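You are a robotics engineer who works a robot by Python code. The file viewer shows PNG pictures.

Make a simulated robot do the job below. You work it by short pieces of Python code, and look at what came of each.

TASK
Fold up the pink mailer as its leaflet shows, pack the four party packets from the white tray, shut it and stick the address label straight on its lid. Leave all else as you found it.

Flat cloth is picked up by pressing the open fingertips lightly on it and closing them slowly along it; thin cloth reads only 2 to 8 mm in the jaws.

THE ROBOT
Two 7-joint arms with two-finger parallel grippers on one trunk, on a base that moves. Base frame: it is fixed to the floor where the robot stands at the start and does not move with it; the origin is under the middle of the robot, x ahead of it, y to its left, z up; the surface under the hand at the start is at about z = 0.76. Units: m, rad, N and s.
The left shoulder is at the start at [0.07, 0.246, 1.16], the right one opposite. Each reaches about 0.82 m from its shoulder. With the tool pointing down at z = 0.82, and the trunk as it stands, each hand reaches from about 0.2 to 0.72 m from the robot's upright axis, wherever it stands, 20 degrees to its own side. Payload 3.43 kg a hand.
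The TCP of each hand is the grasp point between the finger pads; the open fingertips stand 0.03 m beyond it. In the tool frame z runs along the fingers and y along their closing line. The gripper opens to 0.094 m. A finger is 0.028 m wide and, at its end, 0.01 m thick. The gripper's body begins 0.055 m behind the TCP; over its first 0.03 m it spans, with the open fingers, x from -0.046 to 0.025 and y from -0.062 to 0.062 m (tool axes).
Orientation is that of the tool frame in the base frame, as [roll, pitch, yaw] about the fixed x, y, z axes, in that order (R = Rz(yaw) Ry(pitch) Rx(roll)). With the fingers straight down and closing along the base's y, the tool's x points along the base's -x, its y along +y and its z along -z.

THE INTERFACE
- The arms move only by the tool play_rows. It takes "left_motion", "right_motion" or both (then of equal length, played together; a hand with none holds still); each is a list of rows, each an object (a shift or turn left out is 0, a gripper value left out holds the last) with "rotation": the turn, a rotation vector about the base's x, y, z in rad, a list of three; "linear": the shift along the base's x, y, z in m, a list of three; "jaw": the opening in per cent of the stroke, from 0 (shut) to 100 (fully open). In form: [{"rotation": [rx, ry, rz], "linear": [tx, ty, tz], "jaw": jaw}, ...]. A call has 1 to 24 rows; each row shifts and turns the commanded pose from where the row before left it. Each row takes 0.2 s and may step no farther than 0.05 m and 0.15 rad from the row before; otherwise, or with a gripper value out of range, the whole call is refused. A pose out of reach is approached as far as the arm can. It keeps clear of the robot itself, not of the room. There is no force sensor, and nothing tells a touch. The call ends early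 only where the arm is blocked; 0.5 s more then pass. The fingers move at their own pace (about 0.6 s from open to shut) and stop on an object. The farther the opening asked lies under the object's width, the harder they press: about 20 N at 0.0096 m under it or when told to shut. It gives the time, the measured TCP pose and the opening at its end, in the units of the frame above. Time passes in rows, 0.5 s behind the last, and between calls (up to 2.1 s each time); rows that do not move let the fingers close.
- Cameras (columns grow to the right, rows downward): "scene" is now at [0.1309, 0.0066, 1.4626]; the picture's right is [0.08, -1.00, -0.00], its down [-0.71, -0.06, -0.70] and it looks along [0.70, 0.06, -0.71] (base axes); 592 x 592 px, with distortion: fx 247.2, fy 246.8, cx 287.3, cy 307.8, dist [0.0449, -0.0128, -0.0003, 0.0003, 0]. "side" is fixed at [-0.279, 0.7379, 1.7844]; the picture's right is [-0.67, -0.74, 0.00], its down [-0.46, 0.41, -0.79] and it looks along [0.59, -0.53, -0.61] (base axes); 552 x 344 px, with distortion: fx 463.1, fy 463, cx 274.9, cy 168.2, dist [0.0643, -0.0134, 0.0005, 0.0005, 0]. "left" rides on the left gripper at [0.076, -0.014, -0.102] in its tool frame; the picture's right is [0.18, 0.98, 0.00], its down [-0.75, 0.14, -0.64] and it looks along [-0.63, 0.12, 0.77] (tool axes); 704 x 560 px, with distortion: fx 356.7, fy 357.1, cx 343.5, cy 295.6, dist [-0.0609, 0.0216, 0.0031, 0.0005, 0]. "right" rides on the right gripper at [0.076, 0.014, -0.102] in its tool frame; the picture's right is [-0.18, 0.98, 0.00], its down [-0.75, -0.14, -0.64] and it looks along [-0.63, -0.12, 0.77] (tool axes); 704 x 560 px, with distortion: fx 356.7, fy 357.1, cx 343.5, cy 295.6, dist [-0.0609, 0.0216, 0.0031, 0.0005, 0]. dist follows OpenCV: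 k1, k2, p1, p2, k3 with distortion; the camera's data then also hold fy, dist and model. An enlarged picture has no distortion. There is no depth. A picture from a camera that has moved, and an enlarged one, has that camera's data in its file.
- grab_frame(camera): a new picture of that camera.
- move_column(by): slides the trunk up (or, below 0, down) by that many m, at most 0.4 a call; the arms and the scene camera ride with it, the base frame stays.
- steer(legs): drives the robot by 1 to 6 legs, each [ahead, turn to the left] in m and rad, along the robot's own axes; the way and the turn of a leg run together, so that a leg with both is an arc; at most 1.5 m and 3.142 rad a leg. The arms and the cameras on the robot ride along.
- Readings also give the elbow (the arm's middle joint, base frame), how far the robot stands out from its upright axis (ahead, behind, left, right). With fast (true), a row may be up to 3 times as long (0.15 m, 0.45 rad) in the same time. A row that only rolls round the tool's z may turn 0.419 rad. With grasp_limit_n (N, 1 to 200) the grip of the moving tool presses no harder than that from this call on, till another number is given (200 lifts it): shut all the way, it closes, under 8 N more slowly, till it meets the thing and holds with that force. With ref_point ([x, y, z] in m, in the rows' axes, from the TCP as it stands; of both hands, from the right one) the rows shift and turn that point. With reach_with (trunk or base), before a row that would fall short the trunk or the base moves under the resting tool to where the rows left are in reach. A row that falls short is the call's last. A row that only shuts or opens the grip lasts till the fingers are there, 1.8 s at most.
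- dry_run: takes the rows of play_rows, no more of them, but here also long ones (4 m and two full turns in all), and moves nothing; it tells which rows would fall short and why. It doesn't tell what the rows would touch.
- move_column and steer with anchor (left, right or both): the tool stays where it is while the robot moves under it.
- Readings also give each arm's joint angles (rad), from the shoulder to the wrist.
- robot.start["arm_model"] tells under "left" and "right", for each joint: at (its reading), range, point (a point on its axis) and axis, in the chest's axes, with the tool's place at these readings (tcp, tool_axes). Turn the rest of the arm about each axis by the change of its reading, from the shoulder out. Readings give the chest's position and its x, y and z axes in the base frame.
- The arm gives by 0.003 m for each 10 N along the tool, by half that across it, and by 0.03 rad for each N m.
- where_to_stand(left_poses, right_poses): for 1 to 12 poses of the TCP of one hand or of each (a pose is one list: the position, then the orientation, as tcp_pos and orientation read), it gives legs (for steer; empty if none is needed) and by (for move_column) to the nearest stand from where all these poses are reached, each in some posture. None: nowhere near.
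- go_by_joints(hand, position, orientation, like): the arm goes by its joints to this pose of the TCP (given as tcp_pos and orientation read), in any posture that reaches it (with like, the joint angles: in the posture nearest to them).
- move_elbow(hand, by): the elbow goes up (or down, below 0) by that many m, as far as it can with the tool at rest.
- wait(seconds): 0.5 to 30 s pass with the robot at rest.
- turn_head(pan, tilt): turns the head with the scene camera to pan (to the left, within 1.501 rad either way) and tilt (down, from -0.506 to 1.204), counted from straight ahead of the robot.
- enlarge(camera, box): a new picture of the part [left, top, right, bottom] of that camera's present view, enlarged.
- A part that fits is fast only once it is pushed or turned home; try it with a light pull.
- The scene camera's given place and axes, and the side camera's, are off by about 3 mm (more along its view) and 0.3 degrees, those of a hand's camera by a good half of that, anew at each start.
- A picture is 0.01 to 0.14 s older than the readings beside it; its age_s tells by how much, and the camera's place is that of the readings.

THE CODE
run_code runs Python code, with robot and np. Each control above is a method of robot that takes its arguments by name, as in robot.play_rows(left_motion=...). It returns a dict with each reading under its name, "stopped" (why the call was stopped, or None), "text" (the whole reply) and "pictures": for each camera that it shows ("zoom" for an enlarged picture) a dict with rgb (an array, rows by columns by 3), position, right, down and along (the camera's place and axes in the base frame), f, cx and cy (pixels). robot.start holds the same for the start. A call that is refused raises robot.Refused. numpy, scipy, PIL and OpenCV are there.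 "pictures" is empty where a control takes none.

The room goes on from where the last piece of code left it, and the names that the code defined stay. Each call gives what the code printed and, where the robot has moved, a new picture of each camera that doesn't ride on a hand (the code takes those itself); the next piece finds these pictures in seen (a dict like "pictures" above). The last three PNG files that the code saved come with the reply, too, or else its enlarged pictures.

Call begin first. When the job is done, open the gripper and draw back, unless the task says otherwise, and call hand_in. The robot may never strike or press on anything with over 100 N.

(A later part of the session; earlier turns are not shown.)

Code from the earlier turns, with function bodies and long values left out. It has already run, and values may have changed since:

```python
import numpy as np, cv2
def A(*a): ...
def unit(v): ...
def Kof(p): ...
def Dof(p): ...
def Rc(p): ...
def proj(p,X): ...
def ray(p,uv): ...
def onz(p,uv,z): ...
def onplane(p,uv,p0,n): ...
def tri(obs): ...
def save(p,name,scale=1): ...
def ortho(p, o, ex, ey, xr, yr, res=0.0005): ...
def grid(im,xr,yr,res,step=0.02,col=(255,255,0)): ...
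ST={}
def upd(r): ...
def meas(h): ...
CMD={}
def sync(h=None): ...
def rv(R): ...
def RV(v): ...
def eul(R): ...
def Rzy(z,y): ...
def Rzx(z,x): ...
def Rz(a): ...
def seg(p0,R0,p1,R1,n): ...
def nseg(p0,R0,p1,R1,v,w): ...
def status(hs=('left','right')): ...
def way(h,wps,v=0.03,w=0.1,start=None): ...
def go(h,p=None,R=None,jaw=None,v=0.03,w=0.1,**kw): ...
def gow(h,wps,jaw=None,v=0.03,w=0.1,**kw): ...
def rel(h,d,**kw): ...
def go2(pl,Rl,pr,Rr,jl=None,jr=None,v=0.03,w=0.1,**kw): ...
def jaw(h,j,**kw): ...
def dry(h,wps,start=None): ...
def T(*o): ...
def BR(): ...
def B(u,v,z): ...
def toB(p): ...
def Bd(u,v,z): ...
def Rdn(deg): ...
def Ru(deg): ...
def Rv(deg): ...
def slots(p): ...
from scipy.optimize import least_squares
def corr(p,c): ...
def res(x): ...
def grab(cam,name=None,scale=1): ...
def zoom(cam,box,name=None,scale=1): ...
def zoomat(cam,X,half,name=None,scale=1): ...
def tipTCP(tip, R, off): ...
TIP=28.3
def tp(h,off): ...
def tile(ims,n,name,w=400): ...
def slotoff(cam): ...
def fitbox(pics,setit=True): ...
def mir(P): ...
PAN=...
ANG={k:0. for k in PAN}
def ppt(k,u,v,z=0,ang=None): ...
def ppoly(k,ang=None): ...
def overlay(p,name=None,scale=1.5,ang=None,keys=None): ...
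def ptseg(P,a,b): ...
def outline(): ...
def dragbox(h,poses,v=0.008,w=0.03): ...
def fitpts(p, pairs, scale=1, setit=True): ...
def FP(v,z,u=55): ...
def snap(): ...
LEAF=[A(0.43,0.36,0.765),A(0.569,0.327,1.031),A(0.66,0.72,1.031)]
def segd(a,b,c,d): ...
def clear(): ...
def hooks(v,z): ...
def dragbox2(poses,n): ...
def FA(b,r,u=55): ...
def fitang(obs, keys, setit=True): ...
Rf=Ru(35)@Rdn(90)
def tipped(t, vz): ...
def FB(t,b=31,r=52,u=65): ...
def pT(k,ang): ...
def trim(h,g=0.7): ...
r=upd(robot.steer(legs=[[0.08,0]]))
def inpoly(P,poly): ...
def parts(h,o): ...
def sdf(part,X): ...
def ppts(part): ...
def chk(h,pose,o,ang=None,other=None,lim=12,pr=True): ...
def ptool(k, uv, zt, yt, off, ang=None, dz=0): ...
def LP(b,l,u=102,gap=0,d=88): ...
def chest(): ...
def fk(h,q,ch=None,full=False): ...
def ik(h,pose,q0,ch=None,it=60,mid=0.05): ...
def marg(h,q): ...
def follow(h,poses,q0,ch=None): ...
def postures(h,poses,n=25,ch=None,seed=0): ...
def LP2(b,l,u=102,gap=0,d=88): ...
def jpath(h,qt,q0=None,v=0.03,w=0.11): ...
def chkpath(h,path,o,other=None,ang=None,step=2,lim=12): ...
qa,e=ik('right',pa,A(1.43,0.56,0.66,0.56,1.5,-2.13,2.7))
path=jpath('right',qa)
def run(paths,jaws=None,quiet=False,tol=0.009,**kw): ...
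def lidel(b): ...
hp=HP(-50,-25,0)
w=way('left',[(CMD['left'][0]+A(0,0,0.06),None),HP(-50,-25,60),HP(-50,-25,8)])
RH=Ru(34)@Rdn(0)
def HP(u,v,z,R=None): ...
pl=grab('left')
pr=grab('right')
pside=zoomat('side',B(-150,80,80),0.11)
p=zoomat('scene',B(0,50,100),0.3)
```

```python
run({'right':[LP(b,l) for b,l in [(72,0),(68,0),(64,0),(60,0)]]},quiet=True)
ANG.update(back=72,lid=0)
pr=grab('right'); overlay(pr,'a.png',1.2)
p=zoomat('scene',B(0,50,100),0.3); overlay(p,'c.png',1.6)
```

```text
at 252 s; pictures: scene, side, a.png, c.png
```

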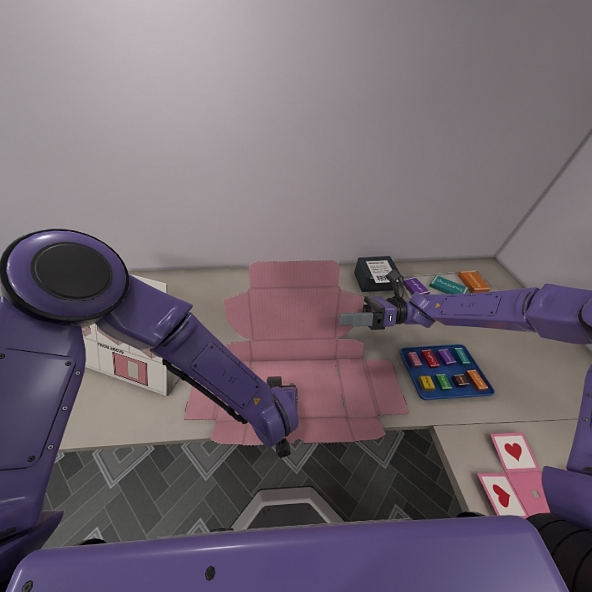

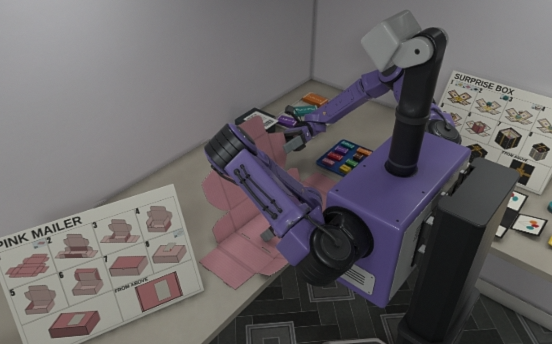

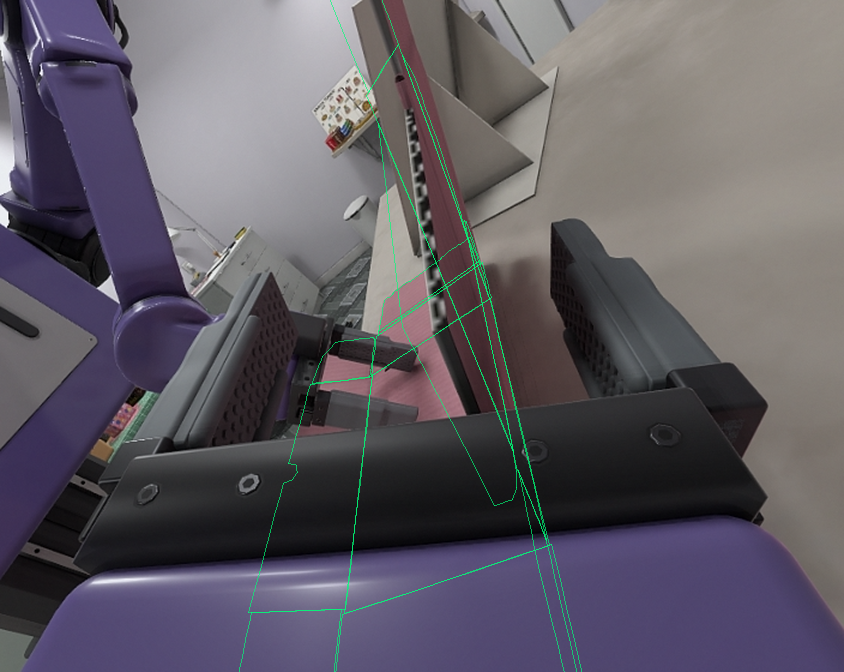

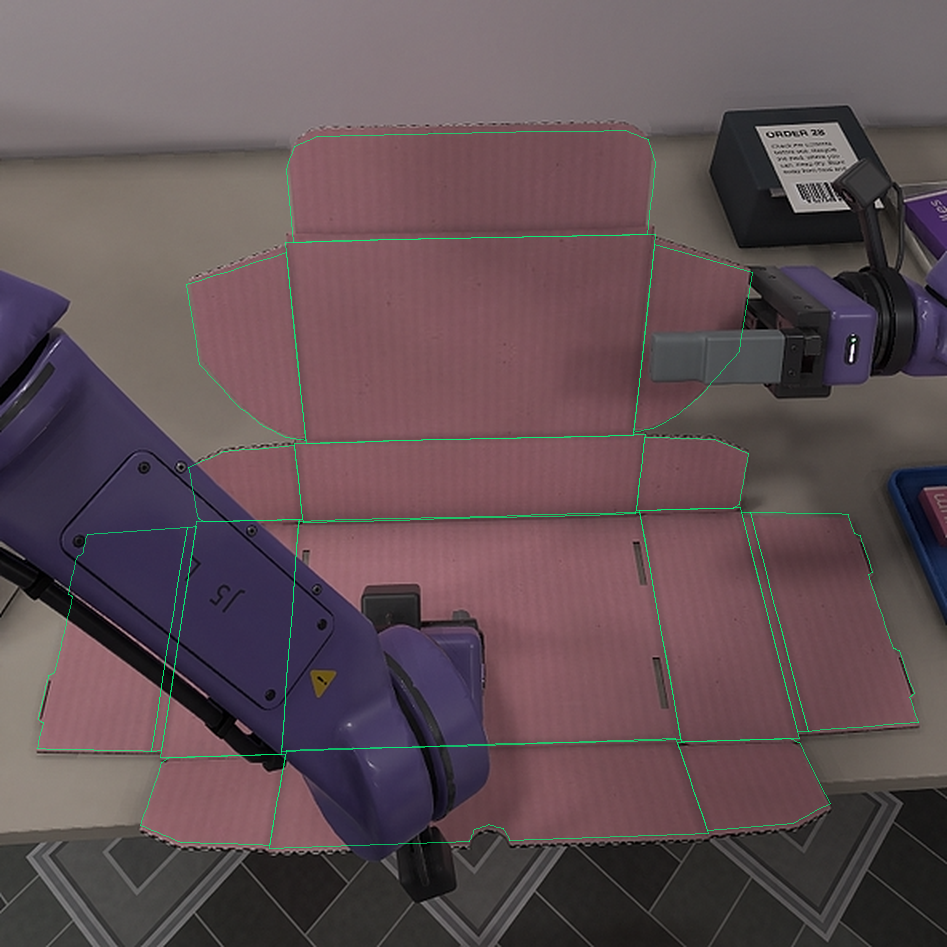

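```python
ANG.update(back=71,lid=-1)
for tilt,v in [(45,-58),(50,-58),(50,-50)]:
    R_=Ru(tilt)@Rdn(0); hp=HP(-45,v,0,R_); print(tilt,v)
    chk('left',hp,70,{'back':132,'lid':11},(LP(132,11),94),lim=30)
    print(dry('left',[HP(-45,v,20,R_),hp]))
    q,e=ik('left',hp,A(ST['left_joint angles'])); P=fk('left',q,None,True)[2]; print(q,toB(P[3]),toB(P[5]))
    print('forearm to tuck',min(segd(P[3],P[5],a,b) for a,b in zip(ppoly('tuck',{'back':132,'lid':11}),np.roll(ppoly('tuck',{'back':132,'lid':11}),1,0))),min(segd(P[3],P[5],a,b) for a,b in zip(ppoly('wL',{'back':132,'lid':11}),np.roll(ppoly('wL',{'back':132,'lid':11}),1,0))))
for o in (94,60,40): 
    ps=ptool('lid',(102,151.5+88),(-1,0,0),(0,0,-1),(0,o/2,TIP),{'back':132,'lid':11},-1.8); chk('right',ps,o,{'back':132,'lid':11},lim=30)
```

```text
45 -58
{'tip+/base': 0.8, 'fin+/base': 16.6, 'tip-/base': 0.8, 'fin-/base': 16.6, 'tip+/front': 14.9, 'fin+/front': 15.2, 'tip-/front': 14.9, 'fin-/front': 15.2, 'body/front': 20.4, 'rail/front': 27.5, 'motor/lid': 14.1, 'neck/lid': 27.1, 'motor/tuck': 12.7, 'neck/tuck': 16.8, 'wrist/tuck': 8.5, 'fin+/eFL': 29.2, 'tip+/table': 2.0, 'fin+/table': 18.5, 'tip-/table': 2.0, 'fin-/table': 18.5, 'cam/table': 28.0}
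every row is in reach
[ 1.5877  0.1453  0.964   2.2695 -1.9317 -1.9878  2.9817] [-299.7293  -52.9754  324.0802] [ -44.9026 -202.3925  164.2941]
forearm to tuck 0.030658994229778042 0.10145477719749124
50 -58
{'tip+/base': 0.8, 'fin+/base': 14.8, 'tip-/base': 0.8, 'fin-/base': 14.8, 'tip+/front': 13.6, 'fin+/front': 12.9, 'tip-/front': 13.6, 'fin-/front': 12.9, 'body/front': 13.1, 'rail/front': 20.5, 'motor/lid': 24.8, 'motor/tuck': 24.0, 'wrist/tuck': 26.3, 'fin+/eFL': 28.1, 'body/eFL': 28.2, 'tip+/table': 2.0, 'fin+/table': 16.7, 'tip-/table': 2.0, 'fin-/table': 16.7, 'cam/table': 15.3}
every row is in reach
[ 1.363   0.2334  1.0369  2.2635 -2.0331 -2.24    2.9772] [-323.774   -65.378   261.9451] [ -44.9121 -216.1606  151.0737]
forearm to tuck 0.039404664160377044 0.09652905482361174
50 -50
{'tip+/base': 0.1, 'fin+/base': 14.8, 'tip-/base': 0.1, 'fin-/base': 14.8, 'tip+/front': 18.8, 'fin+/front': 17.1, 'tip-/front': 18.8, 'fin-/front': 17.1, 'body/front': 17.3, 'rail/front': 24.7, 'motor/lid': 19.6, 'motor/tuck': 19.1, 'neck/tuck': 28.1, 'wrist/tuck': 19.2, 'tip+/table': 2.0, 'fin+/table': 16.7, 'tip-/table': 2.0, 'fin-/table': 16.7, 'cam/table': 15.3}
every row is in reach
[ 1.4318  0.2086  1.0058  2.2513 -2.0235 -2.1697  2.9797] [-317.2085  -60.0817  280.38  ] [ -44.9109 -208.1595  151.0759]
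forearm to tuck 0.03279726240237935 0.0931471005598043
{'tip-/base': 17.9, 'fin-/base': 15.3, 'tip-/front': 7.3, 'fin-/front': 6.5, 'tip+/lid': 0.0, 'fin+/lid': 13.9, 'tip-/eFR': 7.2, 'fin-/eFR': 2.1, 'body/eFR': 13.1, 'rail/eFR': 1.0, 'tip+/wR': 0.0, 'fin+/wR': 0.0, 'body/wR': 8.4, 'rail/wR': 5.4, 'tip-/oR': 17.1, 'fin-/oR': 13.8, 'body/oR': 13.8, 'rail/oR': 12.7, 'motor/oR': 24.3, 'fin-/sR': 20.3, 'body/sR': 13.8, 'rail/sR': 15.8, 'motor/sR': 24.3, 'fin-/iR': 24.5, 'body/iR': 13.8, 'rail/iR': 16.6, 'motor/iR': 24.3, 'wrist/iR': 29.5, 'tip-/table': 16.8, 'fin-/table': 11.6, 'body/table': 15.8, 'rail/table': 10.2, 'motor/table': 26.3, 'wrist/table': 19.0}
{'tip+/lid': 0.0, 'fin+/lid': 13.9, 'body/eFR': 30.0, 'tip+/wR': 0.0, 'fin+/wR': 0.0, 'body/wR': 8.4, 'rail/wR': 5.4, 'motor/wR': 19.8, 'body/oR': 27.4, 'body/sR': 27.4, 'body/iR': 27.4, 'body/table': 29.3}
{'tip+/lid': 0.0, 'fin+/lid': 13.9, 'tip+/wR': 0.0, 'fin+/wR': 0.0, 'body/wR': 8.4, 'rail/wR': 5.4, 'motor/wR': 16.6}
at 252 s; pictures: scene, side
```

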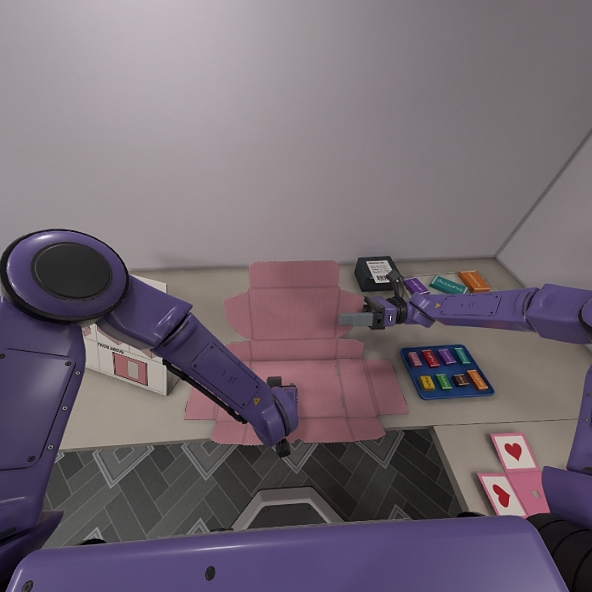

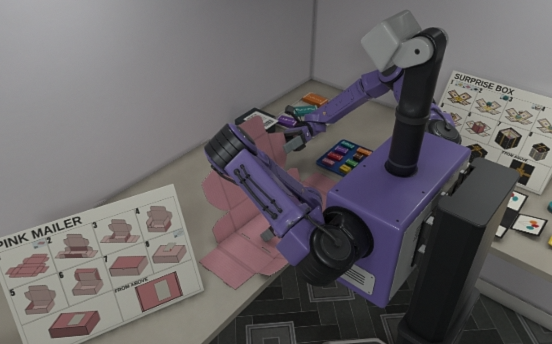

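```python
def armchk(h,pose,ang,q0=None):
    q,e=ik(h,pose,A(ST[h+'_joint angles']) if q0 is None else q0); P=fk(h,q,None,True)[2]; out={}
    for k in PAN:
        pp=ppoly(k,ang); d=min(segd(P[3],P[5],a,b) for a,b in zip(pp,np.roll(pp,1,0)))
        if d<0.09: out[k]=round(d*1000)
    if h=='left': out['leaflet']=round(1000*min(segd(P[3],P[5],LEAF[0],LEAF[1]),segd(P[3],P[5],LEAF[1],LEAF[2])))
    print('e %.4f'%e,q.round(2),'elbow',toB(P[3]).round(),'forearm',out); return q
for yaw,tilt,u,v in [(-30,48,-70,-48),(-35,50,-75,-45),(-25,50,-75,-50)]:
    R_=Rz(np.radians(yaw))@Ru(tilt)@Rdn(0); hp=HP(u,v,0,R_); print(yaw,tilt,u,v)
    chk('left',hp,66,{'back':132,'lid':11},(LP(132,11),94),lim=22)
    armchk('left',hp,{'back':132,'lid':11})
```

```text
-30 48 -70 -48
{'tip+/base': 0.3, 'fin+/base': 15.5, 'tip-/base': 0.1, 'fin-/base': 15.6, 'tip-/front': 6.9, 'fin-/front': 8.3, 'body/front': 13.3, 'rail/front': 20.2, 'cam/front': 18.3, 'motor/lid': 3.6, 'neck/lid': 17.6, 'motor/tuck': 6.2, 'neck/tuck': 16.8, 'wrist/tuck': 12.2, 'cam/eFL': 19.3, 'body/wL': 17.5, 'motor/wL': 3.5, 'neck/wL': 18.5, 'tip+/oL': 13.8, 'fin+/oL': 15.5, 'tip+/table': 2.0, 'fin+/table': 17.4, 'tip-/table': 2.0, 'fin-/table': 17.4, 'cam/table': 20.5}
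e 0.0001 [ 2.    0.13  0.55  2.44 -2.66 -1.33  2.8 ] elbow [-302.  -70.  433.] forearm {'tuck': 63, 'leaflet': 238}
-35 50 -75 -45
{'tip+/base': 0.1, 'fin+/base': 14.7, 'tip-/base': 0.3, 'fin-/base': 14.8, 'tip-/front': 6.8, 'fin-/front': 7.7, 'body/front': 11.7, 'rail/front': 18.8, 'cam/front': 19.4, 'motor/lid': 6.7, 'neck/lid': 20.1, 'motor/tuck': 9.9, 'neck/tuck': 21.8, 'cam/eFL': 12.1, 'body/wL': 15.5, 'motor/wL': 3.3, 'neck/wL': 18.3, 'tip+/oL': 10.6, 'fin+/oL': 14.7, 'tip+/table': 2.0, 'fin+/table': 16.7, 'tip-/table': 2.0, 'fin-/table': 16.7, 'cam/table': 15.3}
e 0.0001 [ 2.    0.17  0.48  2.44 -2.84 -1.28  2.78] elbow [-317.  -71.  433.] forearm {'tuck': 77, 'leaflet': 234}
-25 50 -75 -50
{'tip+/base': 0.0, 'fin+/base': 14.7, 'tip-/base': 0.0, 'fin-/base': 15.1, 'tip-/front': 7.5, 'fin-/front': 7.8, 'body/front': 9.9, 'rail/front': 17.2, 'motor/lid': 11.9, 'motor/tuck': 13.3, 'wrist/tuck': 20.5, 'motor/wL': 11.8, 'tip+/oL': 8.0, 'fin+/oL': 14.7, 'tip+/table': 2.0, 'fin+/table': 16.7, 'tip-/table': 2.0, 'fin-/table': 16.7, 'cam/table': 15.3}
e 0.0001 [ 1.97  0.07  0.56  2.44 -2.56 -1.48  2.94] elbow [-287.  -66.  426.] forearm {'tuck': 67, 'leaflet': 236}
at 252 s; pictures: none, as the robot has not moved
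```

```python
R_=Rz(np.radians(-23))@Ru(49)@Rdn(0)
print(dry('left',[HP(-50,-22,30),HP(-72,-50,30,R_),HP(-72,-50,0,R_)]))
go('left',*HP(-50,-22,15),v=0.006,quiet=True)
gow('left',[HP(-50,-22,30),HP(-72,-50,30,R_)],jaw=70,quiet=True); trim('left')
go('left',*HP(-72,-50,4,R_),v=0.01,quiet=True); go('left',*HP(-72,-50,-5,R_),v=0.003)
def LP(b,l,u=102,gap=0,d=88,o=50): return ptool('lid',(u,151.5+d),(-1,0,0),(0,0,-1),(0,o/2,TIP),{'back':b,'lid':l},-1.8-gap)
go('right',*LP(64,0),quiet=True); jaw('right',53,quiet=True)
def lidel(b): return np.interp(b,[70,110,132],[0,9,9])
run({'right':[LP(b,lidel(b)) for b in np.arange(66,130.1,3.2)]})
ANG.update(back=130,lid=9)
pr=grab('right'); overlay(pr,'a.png',1.2)
pside=zoomat('side',B(-100,0,80),0.16); overlay(pside,'b.png',1.8)
run({'right':[LP(b,lidel(b)) for b in np.arange(126,76,-4)]},quiet=True)
ANG.update(back=86,lid=0)
p=zoomat('scene',B(0,50,100),0.3); overlay(p,'c.png',1.6)
```

```text
every row is in reach
left pos [0.4141 0.1011 0.7921] err mm [-1.2 -1.2  4.1] rot err [-0.004 -0.014 -0.001] open 0.0657 q [1.82, 0.248, 0.658, 2.429, -2.532, -1.552, 2.751] elb [0.3821, 0.3592, 1.1476]
right pos [ 0.4517 -0.1021  0.8581] err mm [-1.7 -0.5  0.5] rot err [-0.001  0.002  0.002] open 0.05 q [1.95, 1.133, 0.319, 2.012, 0.84, -1.21, -0.063] elb [0.352, -0.4591, 1.119]
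at 267 s; pictures: scene, side, a.png, b.png, c.png
```

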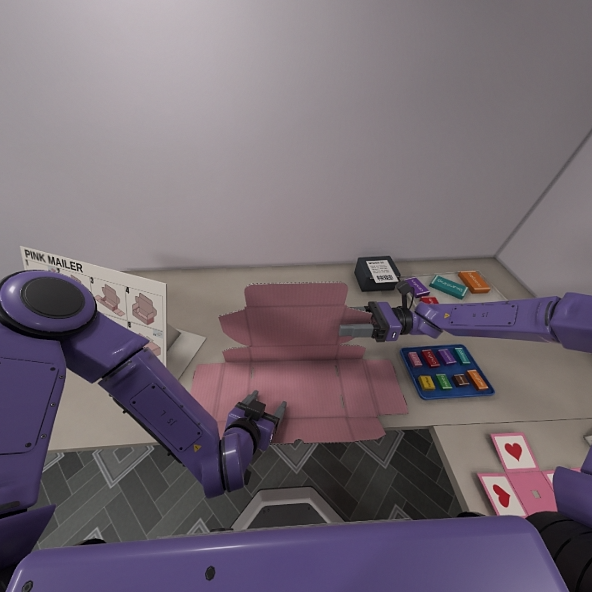

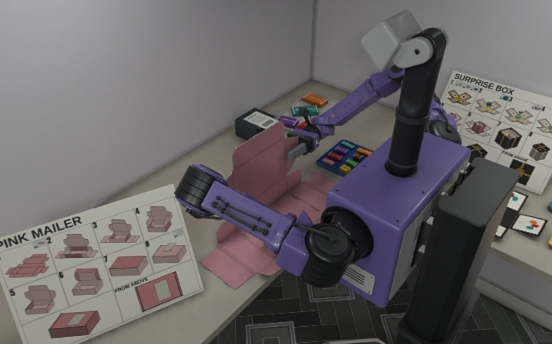

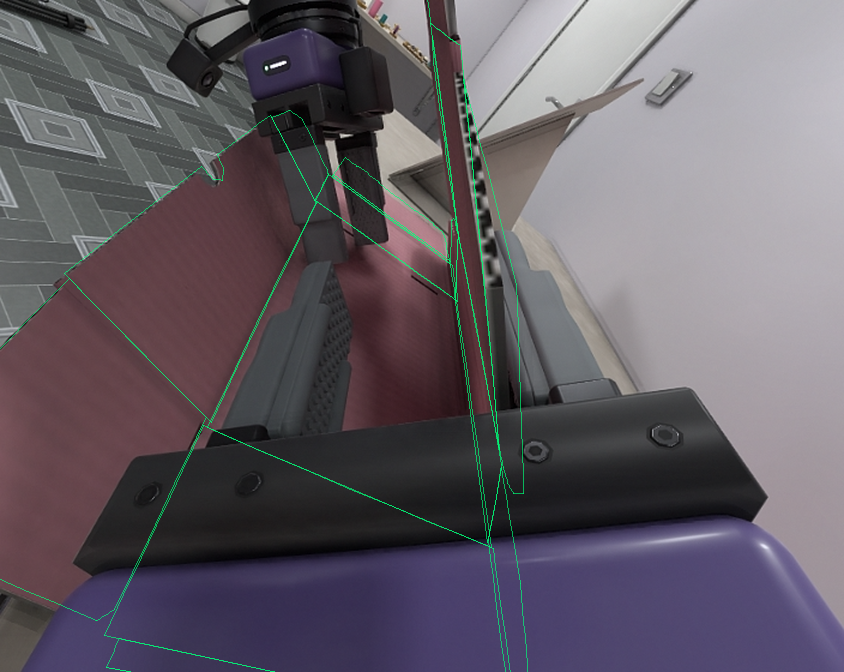

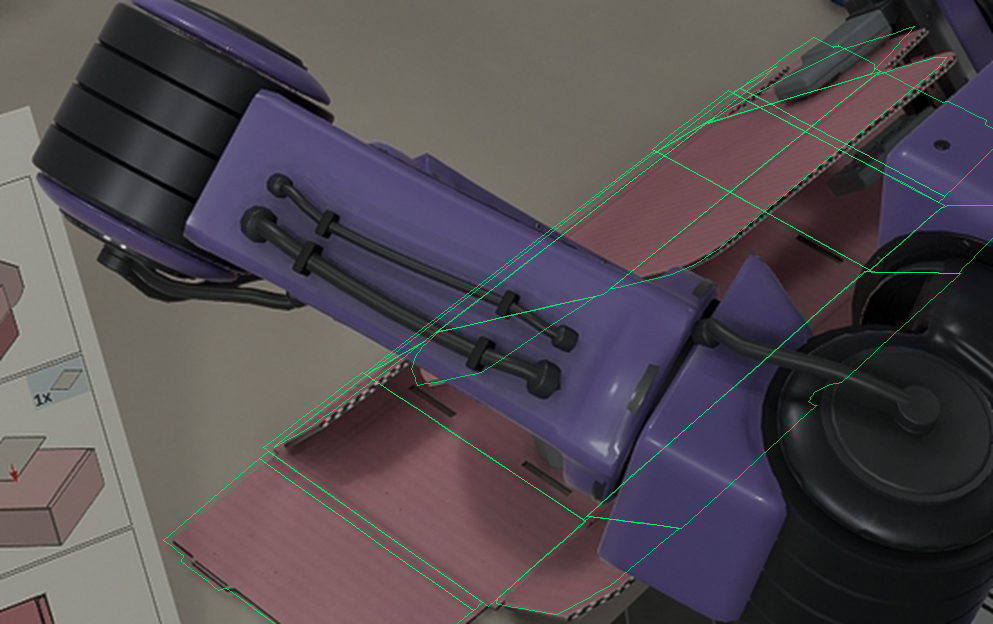

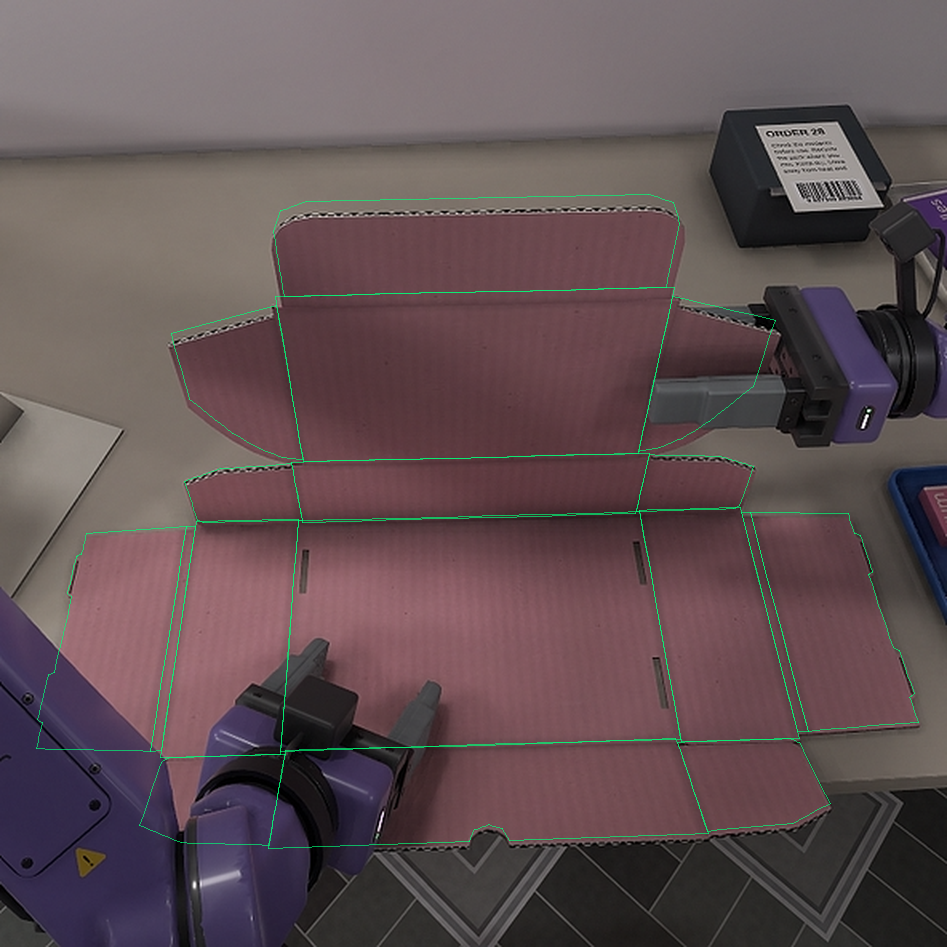

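```python
ANG.update(back=87,lid=2)
rel('right',Bd(0.10,0,0),v=0.02,quiet=True)
rel('left',[0,0,0.015],v=0.005,quiet=True)
w=way('left',[(CMD['left'][0]+A(0,0,0.05),None),(B(-55,-20,130),Rdn(0))]); chkpath('left',w,70,(CMD['right'],50))
print(dry('left',[w[1],w[-1]]))
run({'left':w})
r=upd(robot.steer(legs=[[-0.085,0]])); print(r['stopped'],ST['robot x, y, heading']); sync()
Rf=Ru(22)@Rdn(90)
def FA(b,r,u=60,o=94):
    b=np.radians(b); return (tipTCP(B(u,-79.5-r*np.cos(b),-0.9+r*np.sin(b)),Rf,(0,o/2,TIP)),Rf)
tgt=(FA(15,85)[0]+A(0,0,0.09),Rf)
qa,e=ik('right',tgt,A(2.5,0.3,0.6,2.3,-1.2,-0.8,0.3)); print(qa,e)
path=jpath('right',qa); chkpath('right',path,94,(CMD['left'],70))
for b,r_ in [(15,85),(15,68),(60,56),(100,55),(133,55)]: chk('right',FA(b,r_),94,{'front':max(31,b)},((B(-55,10,28),Rdn(0)),70))
chk('left',(B(-55,10,28),Rdn(0)),70,{'front':133},lim=25)
```

```text
n 12 tcp range [-77. -61.  64.] [-55. -20. 130.] {}
left hand would fall short: row 1, 2 (row 1: joint 4 at its end (1 is at the shoulder); short by 0.026 m and 0.0 rad; another posture of the arm reaches the last pose; with reach_with the robot looks for a place from which the rows are in reach)
STOPPED None ['left']
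t: 270.1
left_tcp_pos: [0.4159, 0.102, 0.8278]
left_orientation: [3.141, 0.858, 2.869]
left_opening: 0.0657
left_joint angles: [1.939, 0.298, 0.723, 2.513, -2.433, -1.504, 2.688]
left_elbow: [0.3698, 0.3696, 1.178]
left hand out of reach, approached as far as the arm can: row 2 (row 2: joint 4 at its end (1 is at the shoulder); short by 0.025 m and 0.0 rad)
right_tcp_pos: [0.6, -0.1824, 0.9243]
right_orientation: [-1.539, -1.392, 0.097]
right_opening: 0.0498
right_joint angles: [2.033, 0.97, 0.344, 1.503, 1.108, -1.714, 1.487]
right_elbow: [0.3818, -0.43, 1.1481]
left joints allow a turn about the tool's z of: [1.571, -1.745]
trunk travel left (down, up): [-0.678, 0.162]
robot x, y, heading: [0.0753, 0.014, 0.148]
stands out: [0.539, 0.272, 0.389, 0.552]
chest position: [0.0786, 0.0112, 1.0962]
chest axes: [[0.9892, 0.1465, -0.0003], [-0.1465, 0.9892, 0.0002], [0.0004, -0.0001, 1.0]]
head pan, tilt: [-0.049, 0.852]
left pos [0.4159 0.102  0.8278] err mm [-43.   16.1 -66. ] rot err [-0.063 -0.861 -0.373] open 0.0657 q [1.939, 0.298, 0.723, 2.513, -2.433, -1.504, 2.688] elb [0.3698, 0.3696, 1.178]
Traceback (most recent call last):
  File "code51", line 7, in <module>
    run({'left':w})
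    ~~~^^^^^^^^^^^^
  File "code42", line 20, in run
    raise Exception('motion not completed')
Exception: motion not completed
at 270 s; pictures: scene, side
```

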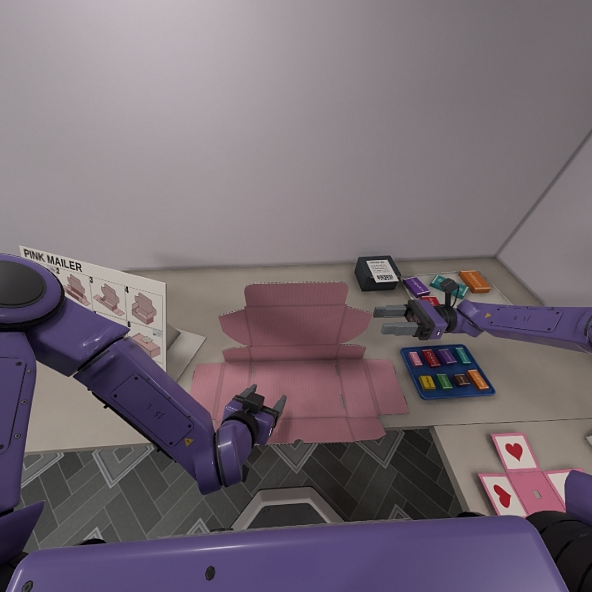

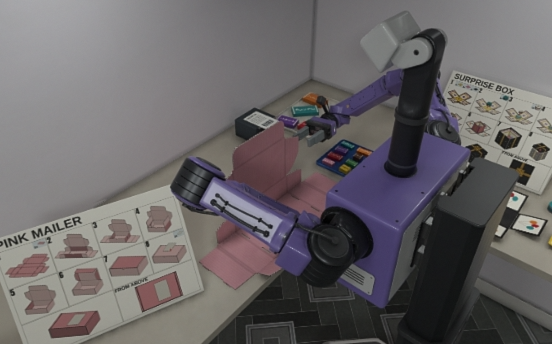

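```python
def dryok(h,path):
    for i in range(0,1):
        sub=path[::max(1,int(np.ceil(len(path)/23)))]
        if sub[-1] is not path[-1]: sub=sub+[path[-1]]
        t=dry(h,sub)
        if 'every row is in reach' not in t: raise Exception(t)
w=way('left',[(B(-55,-20,130),Rdn(0))]); chkpath('left',w,70,(CMD['right'],50))
dryok('left',w); run({'left':w})
r=upd(robot.steer(legs=[[-0.085,0]])); print(r['stopped'],ST['robot x, y, heading']); sync()
Rf=Ru(22)@Rdn(90)
def FA(b,r,u=60,o=94):
    b=np.radians(b); return (tipTCP(B(u,-79.5-r*np.cos(b),-0.9+r*np.sin(b)),Rf,(0,o/2,TIP)),Rf)
tgt=(FA(15,85)[0]+A(0,0,0.09),Rf)
qa,e=ik('right',tgt,A(2.5,0.3,0.6,2.3,-1.2,-0.8,0.3)); print(qa,e)
path=jpath('right',qa); chkpath('right',path,94,(CMD['left'],70))
for b,r_ in [(15,85),(15,68),(60,56),(100,55),(133,55)]: chk('right',FA(b,r_),94,{'front':max(31,b)},((B(-55,10,28),Rdn(0)),70))
chk('left',(B(-55,10,28),Rdn(0)),70,{'front':133},lim=25)
```

```text
n 10 tcp range [-74. -57.  71.] [-55. -20. 130.] {}
left pos [0.457  0.0854 0.8949] err mm [-1.9 -0.5  1.1] rot err [-0.007  0.003 -0.002] open 0.0657 q [2.138, 0.307, 1.021, 1.993, -0.817, -1.244, 1.745] elb [0.344, 0.368, 1.2379]
None [-0.0033, 0.0003, 0.148]
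[ 2.6938  0.2768  0.7204  2.4665 -1.2549 -0.8012  0.4763] 2.2427347338800094e-05
n 37 tcp range [  60. -129.  139.] [214.  -5. 161.] {'motor/other.body': (14.9, 36)}
{}
{'tip+/front': 9.5}
{'tip+/front': -3.3, 'fin+/front': 7.6}
{'tip+/front': 0.7}
{'tip+/front': -0.1, 'motor/other.body': 21.3}
{'tip+/base': -0.3, 'tip-/base': -0.3, 'fin+/front': 22.8, 'fin-/front': 22.8, 'motor/lid': 22.7, 'wrist/lid': 23.0, 'wrist/tuck': 23.3, 'tip+/oL': 22.6, 'tip+/table': 1.7, 'tip-/table': 1.7}
at 274 s; pictures: scene, side
```

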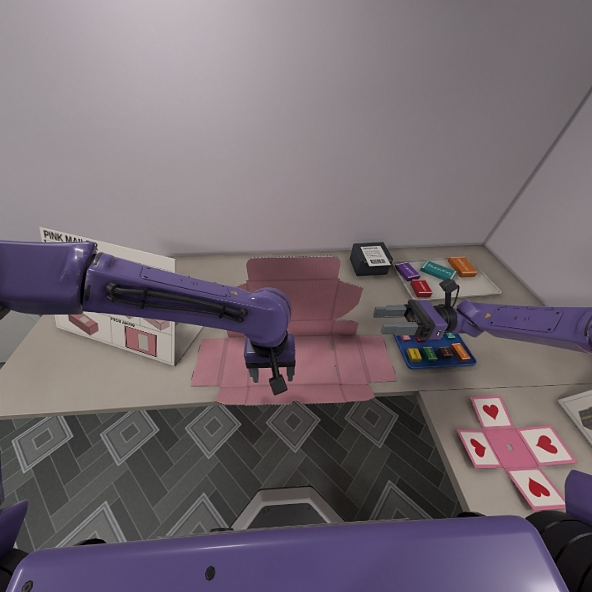

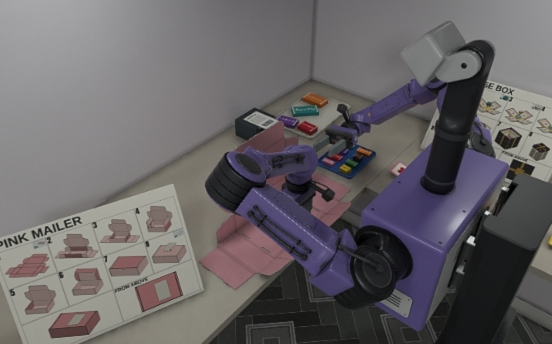

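```python
r=upd(robot.move_column(by=0.05)); sync()
go('left',B(-62,8,100),Rdn(0),jaw=60,quiet=True); trim('left')
fitbox([grab('left'),zoomat('scene',B(0,0,0),0.2)])
go('left',B(-62,8,36),Rdn(0),v=0.015,quiet=True); go('left',B(-62,8,24),v=0.004)
tgt=(FA(15,85,68)[0]+A(0,0,0.07),Rf)
qa,e=ik('right',tgt,A(2.5,0.3,0.6,2.3,-1.2,-0.8,0.3))
path=jpath('right',qa); chkpath('right',path,94,(CMD['left'],60)); dryok('right',path)
run({'right':path},{'right':100}); go('right',*tgt,quiet=True); trim('right')
path=way('right',[FA(15,85,68),FA(15,70,68)],v=0.012)+[FA(b,np.interp(b,[15,30,55,70],[70,65,57,55]),68) for b in np.arange(18,131,4)]
dryok('right',path); run({'right':path})
ANG['front']=130
overlay(grab('right'),'a.png',1.2)
run({'right':[FA(b,55,68) for b in np.arange(125,69,-5)]},quiet=True)
ANG['front']=87
overlay(grab('right'),'b.png',1.2)
p=zoomat('scene',B(0,0,50),0.25); overlay(p,'c.png',1.6)
```

```text
n 4 box [0.4839 0.0338] 7.0 res [-0.9  0.2  0.9 -0.1  0.4  0.1 -0.4 -0.2]
left pos [0.484  0.0969 0.7924] err mm [-0.3  0.5  4.6] rot err [ 0.001 -0.002  0.005] open 0.0567 q [1.691, 0.148, 0.904, 1.421, -1.011, -1.124, 1.433] elb [0.31, 0.3155, 1.1681]
n 38 tcp range [  68. -129.  128.] [215.  -7. 208.] {}
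right pos [ 0.3644 -0.0486  0.8989] err mm [-0.1  0.6  0.1] rot err [-0.002 -0.003  0.002] open 0.0941 q [2.532, 0.061, 0.592, 2.442, -1.719, -0.648, 0.859] elb [0.2843, -0.209, 1.3746]
right pos [ 0.479  -0.0345  0.8514] err mm [-2.1  0.4  2.5] rot err [ 0.006  0.005 -0.005] open 0.0941 q [2.3, -0.03, 0.408, 2.019, -1.635, -0.443, 0.503] elb [0.331, -0.1797, 1.3235]
at 300 s; pictures: scene, side, a.png, b.png, c.png
```

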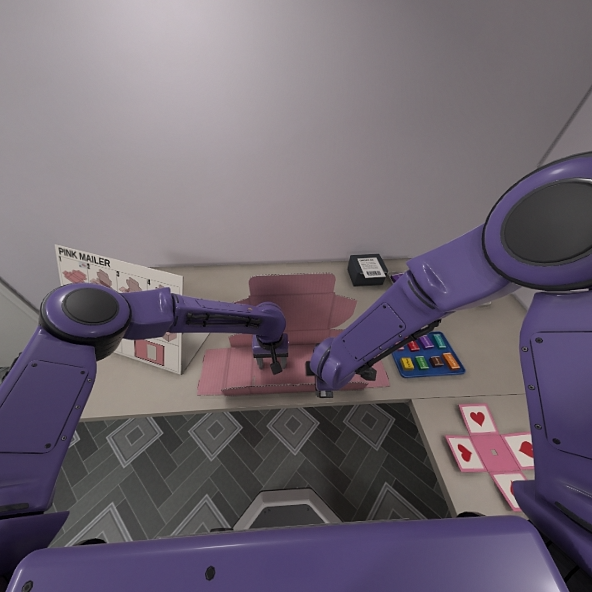

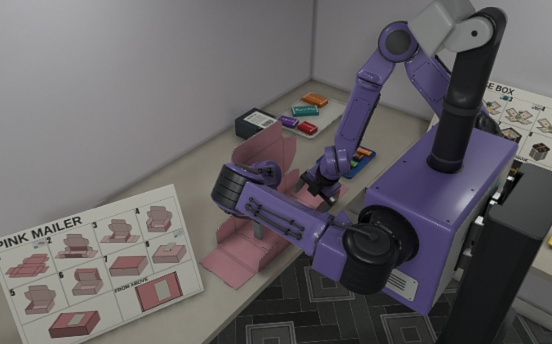

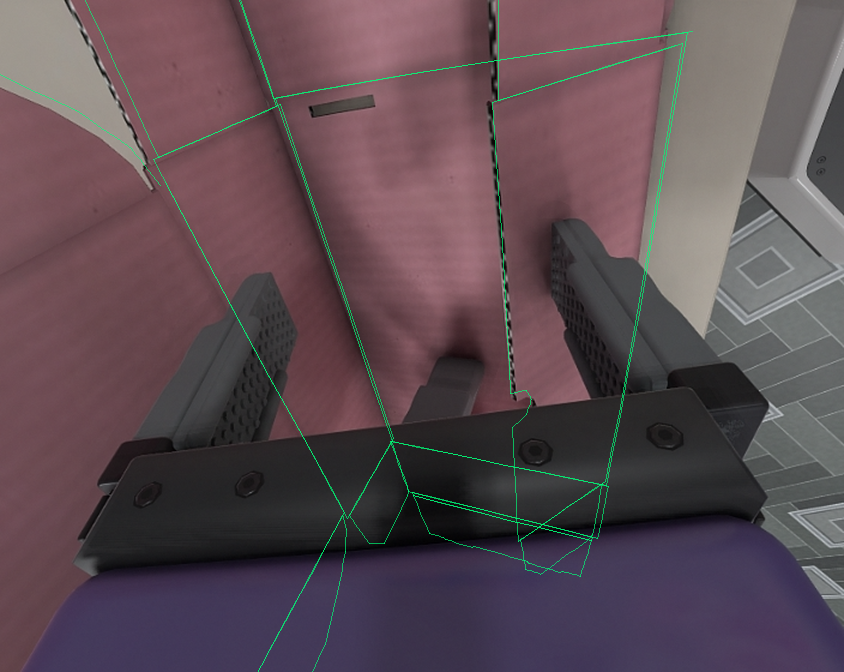

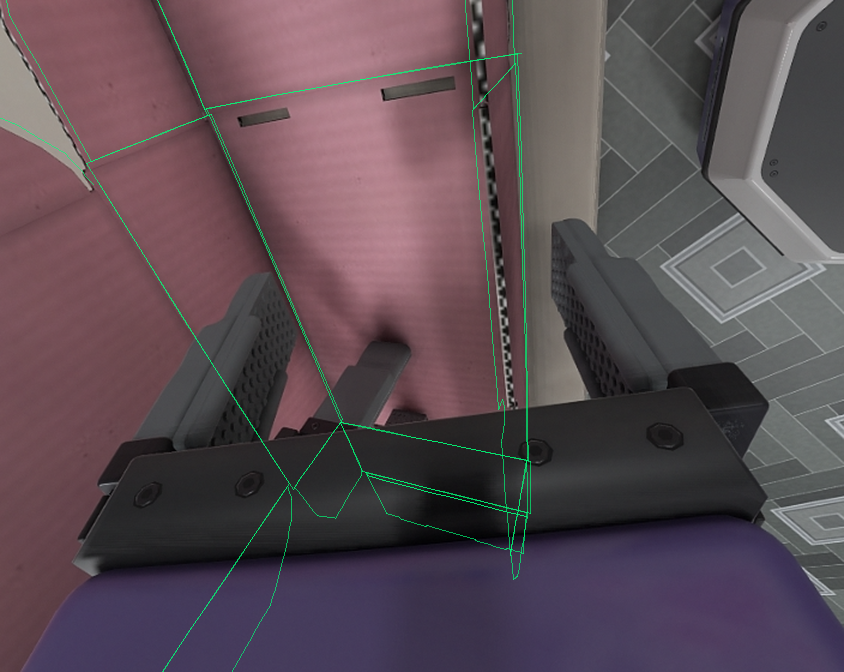

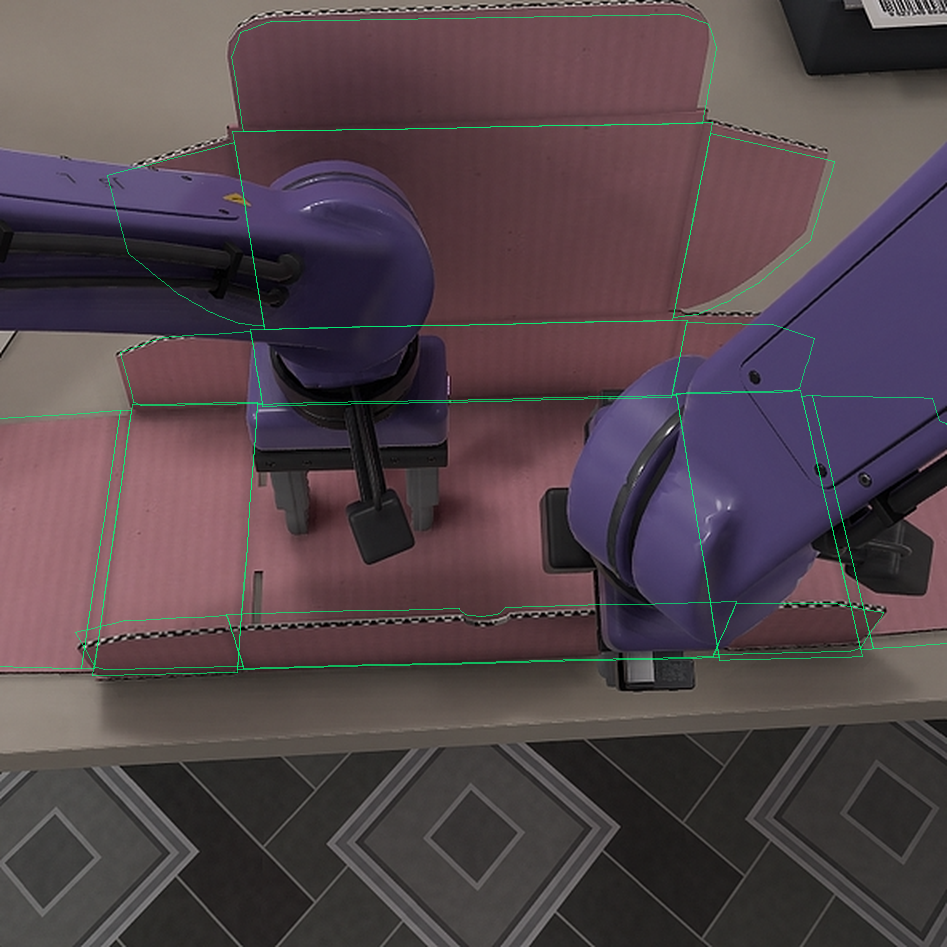

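```python
run({'right':[FA(b,55,68) for b in list(np.arange(75,131,5))+[133,135,135]]})
run({'right':[FA(b,55,68) for b in np.arange(130,74,-5)]},quiet=True)
ANG['front']=87
pr=grab('right'); overlay(pr,'b.png',1.2)
rel('right',[0,0,0.07],quiet=True)
go('right',B(190,-40,160),Rdn(90),quiet=True)
pr2=grab('right'); overlay(pr2,'a.png',1.5)
p=zoomat('scene',B(0,0,50),0.25); overlay(p,'c.png',1.6)
fitbox([p,pr,pr2,grab('left')],False)
```

```text
right pos [ 0.4833 -0.0358  0.8474] err mm [-1.3 -1.3  1.7] rot err [ 0.004  0.006 -0.003] open 0.0941 q [2.285, -0.03, 0.405, 2.002, -1.635, -0.442, 0.494] elb [0.3328, -0.1809, 1.3175]
n 5 box [0.4864 0.0333] 8.44 res [-0.9 -1.3  0.2  0.2  0.8  0.8 -0.2  1.   0.1 -0.6]
at 309 s; pictures: scene, side, b.png, a.png, c.png
```

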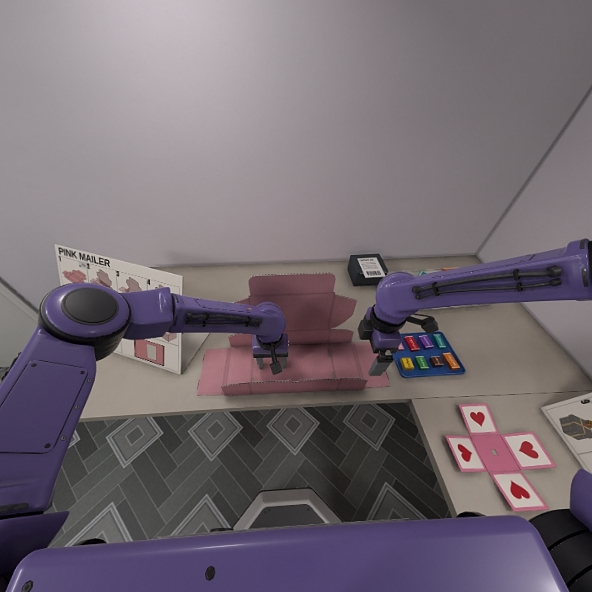

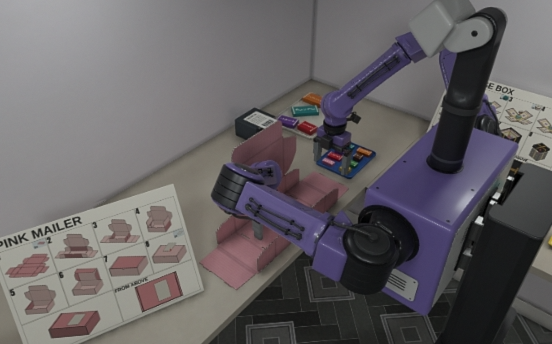

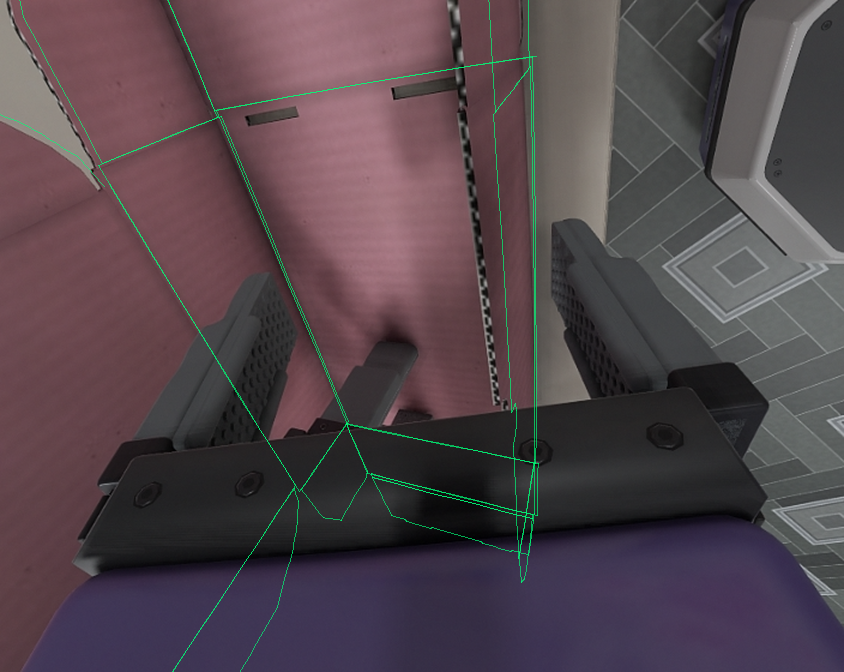

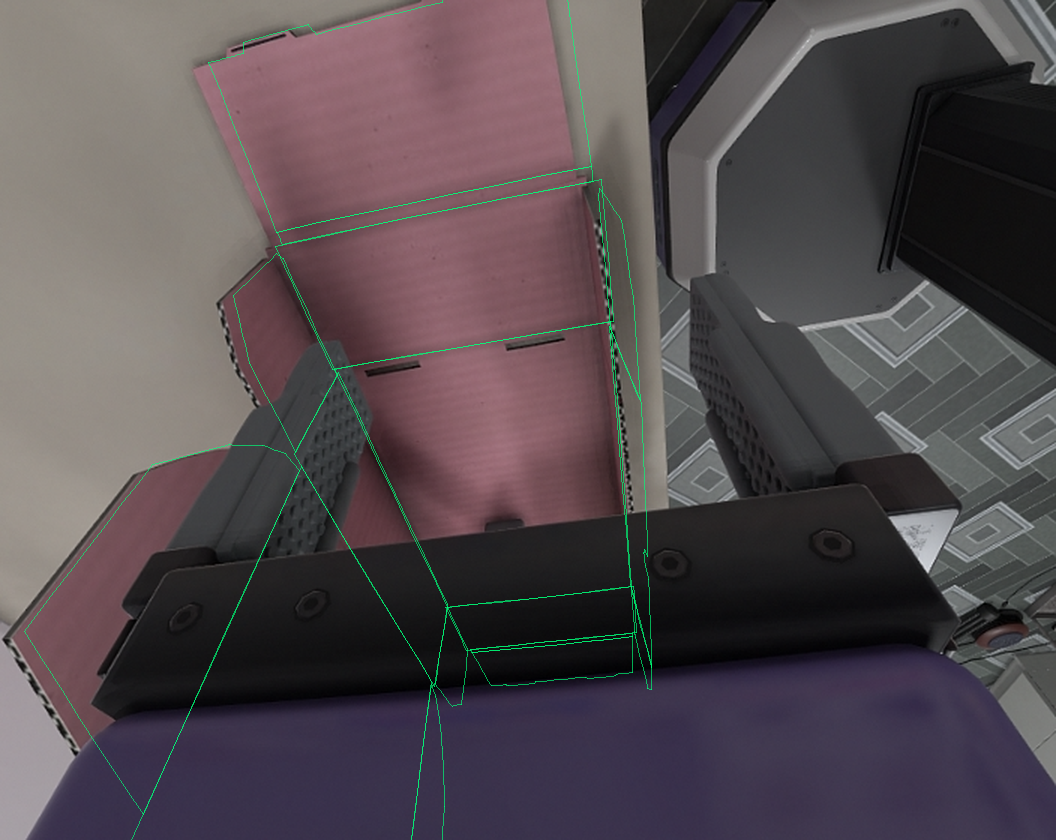

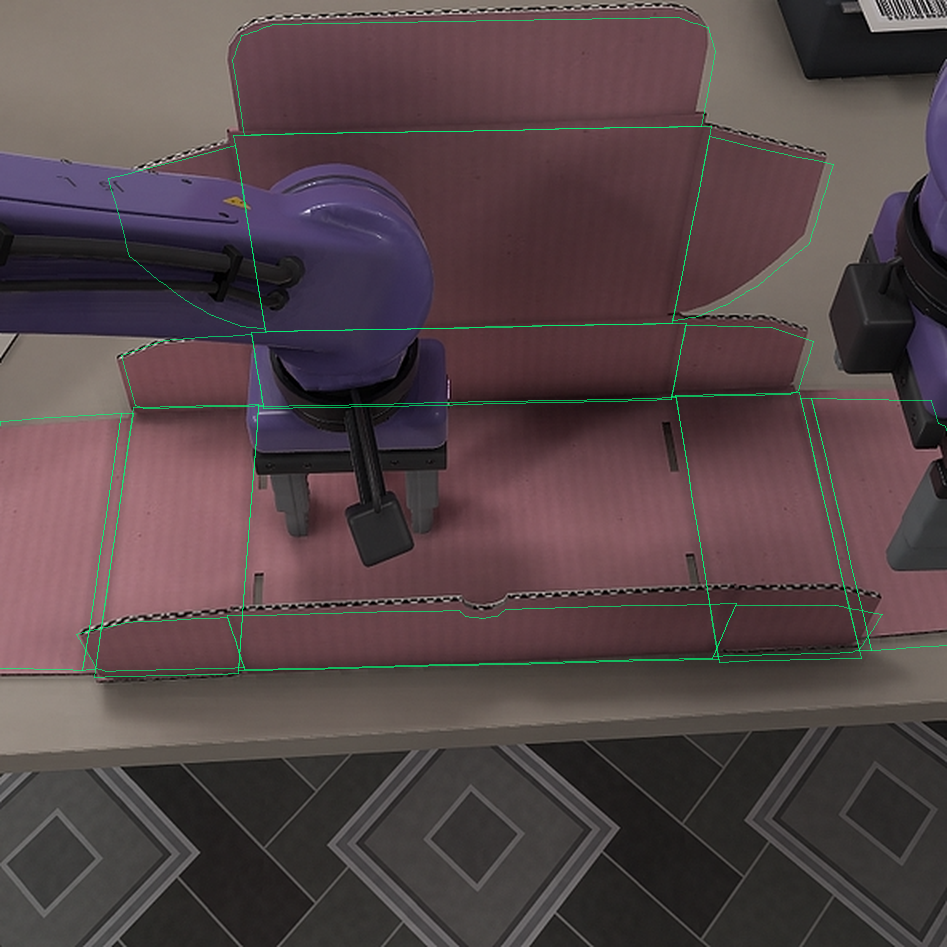

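```python
fitbox([p,pr,pr2,grab('left')])
def fitang(obs,keys,setit=True):
    def f(x): 
        a=dict(zip(keys,x)); return np.concatenate([proj(p,B(*ppt(k,*uv,-0.9,a)))[0]-((A(px)+0.5)/s-0.5) for p,s,k,uv,px in obs])
    s=least_squares(f,[ANG[k] for k in keys]); print({k:round(float(v),1) for k,v in zip(keys,s.x)},'res px',s.fun.round(1))
    if setit: ANG.update(zip(keys,s.x))
fitang([(p,1.6,'eFL',(-195,-134),(81,633)),(p,1.6,'eFR',(195,-134),(880,594)),(p,1.6,'front',(-11,-152.5),(461,597)),(p,1.6,'front',(11,-152.5),(507,596)),
 (p,1.6,'eBL',(-195,133),(118,356)),(p,1.6,'eBR',(195,133),(807,328)),(p,1.6,'wR',(176,277),(826,155)),(p,1.6,'lid',(112.5,305),(705,113)),(p,1.6,'lid',(-112.5,305),(229,130)),(pr2,1.5,'eBR',(195,133),(220,303)),(pr2,1.5,'wR',(176,277),(7,638))],['front','back','lid'])
overlay(pr2,'a.png',1.5); overlay(p,'c.png',1.6)
```

```text
n 5 box [0.4864 0.0333] 8.43 res [-0.9 -1.3  0.2  0.2  0.8  0.8 -0.2  1.   0.1 -0.6]
{'front': 91.1, 'back': 87.4, 'lid': 1.5} res px [ 1.3 -0.2  2.   0.3  2.3  0.   2.3 -0.7  0.7  1.6  1.1  1.2  1.  -0.7  1.4  2.8  1.4  3.  -0.9 -0.8 -3.1 -0.6]
at 309 s; pictures: a.png, c.png
```

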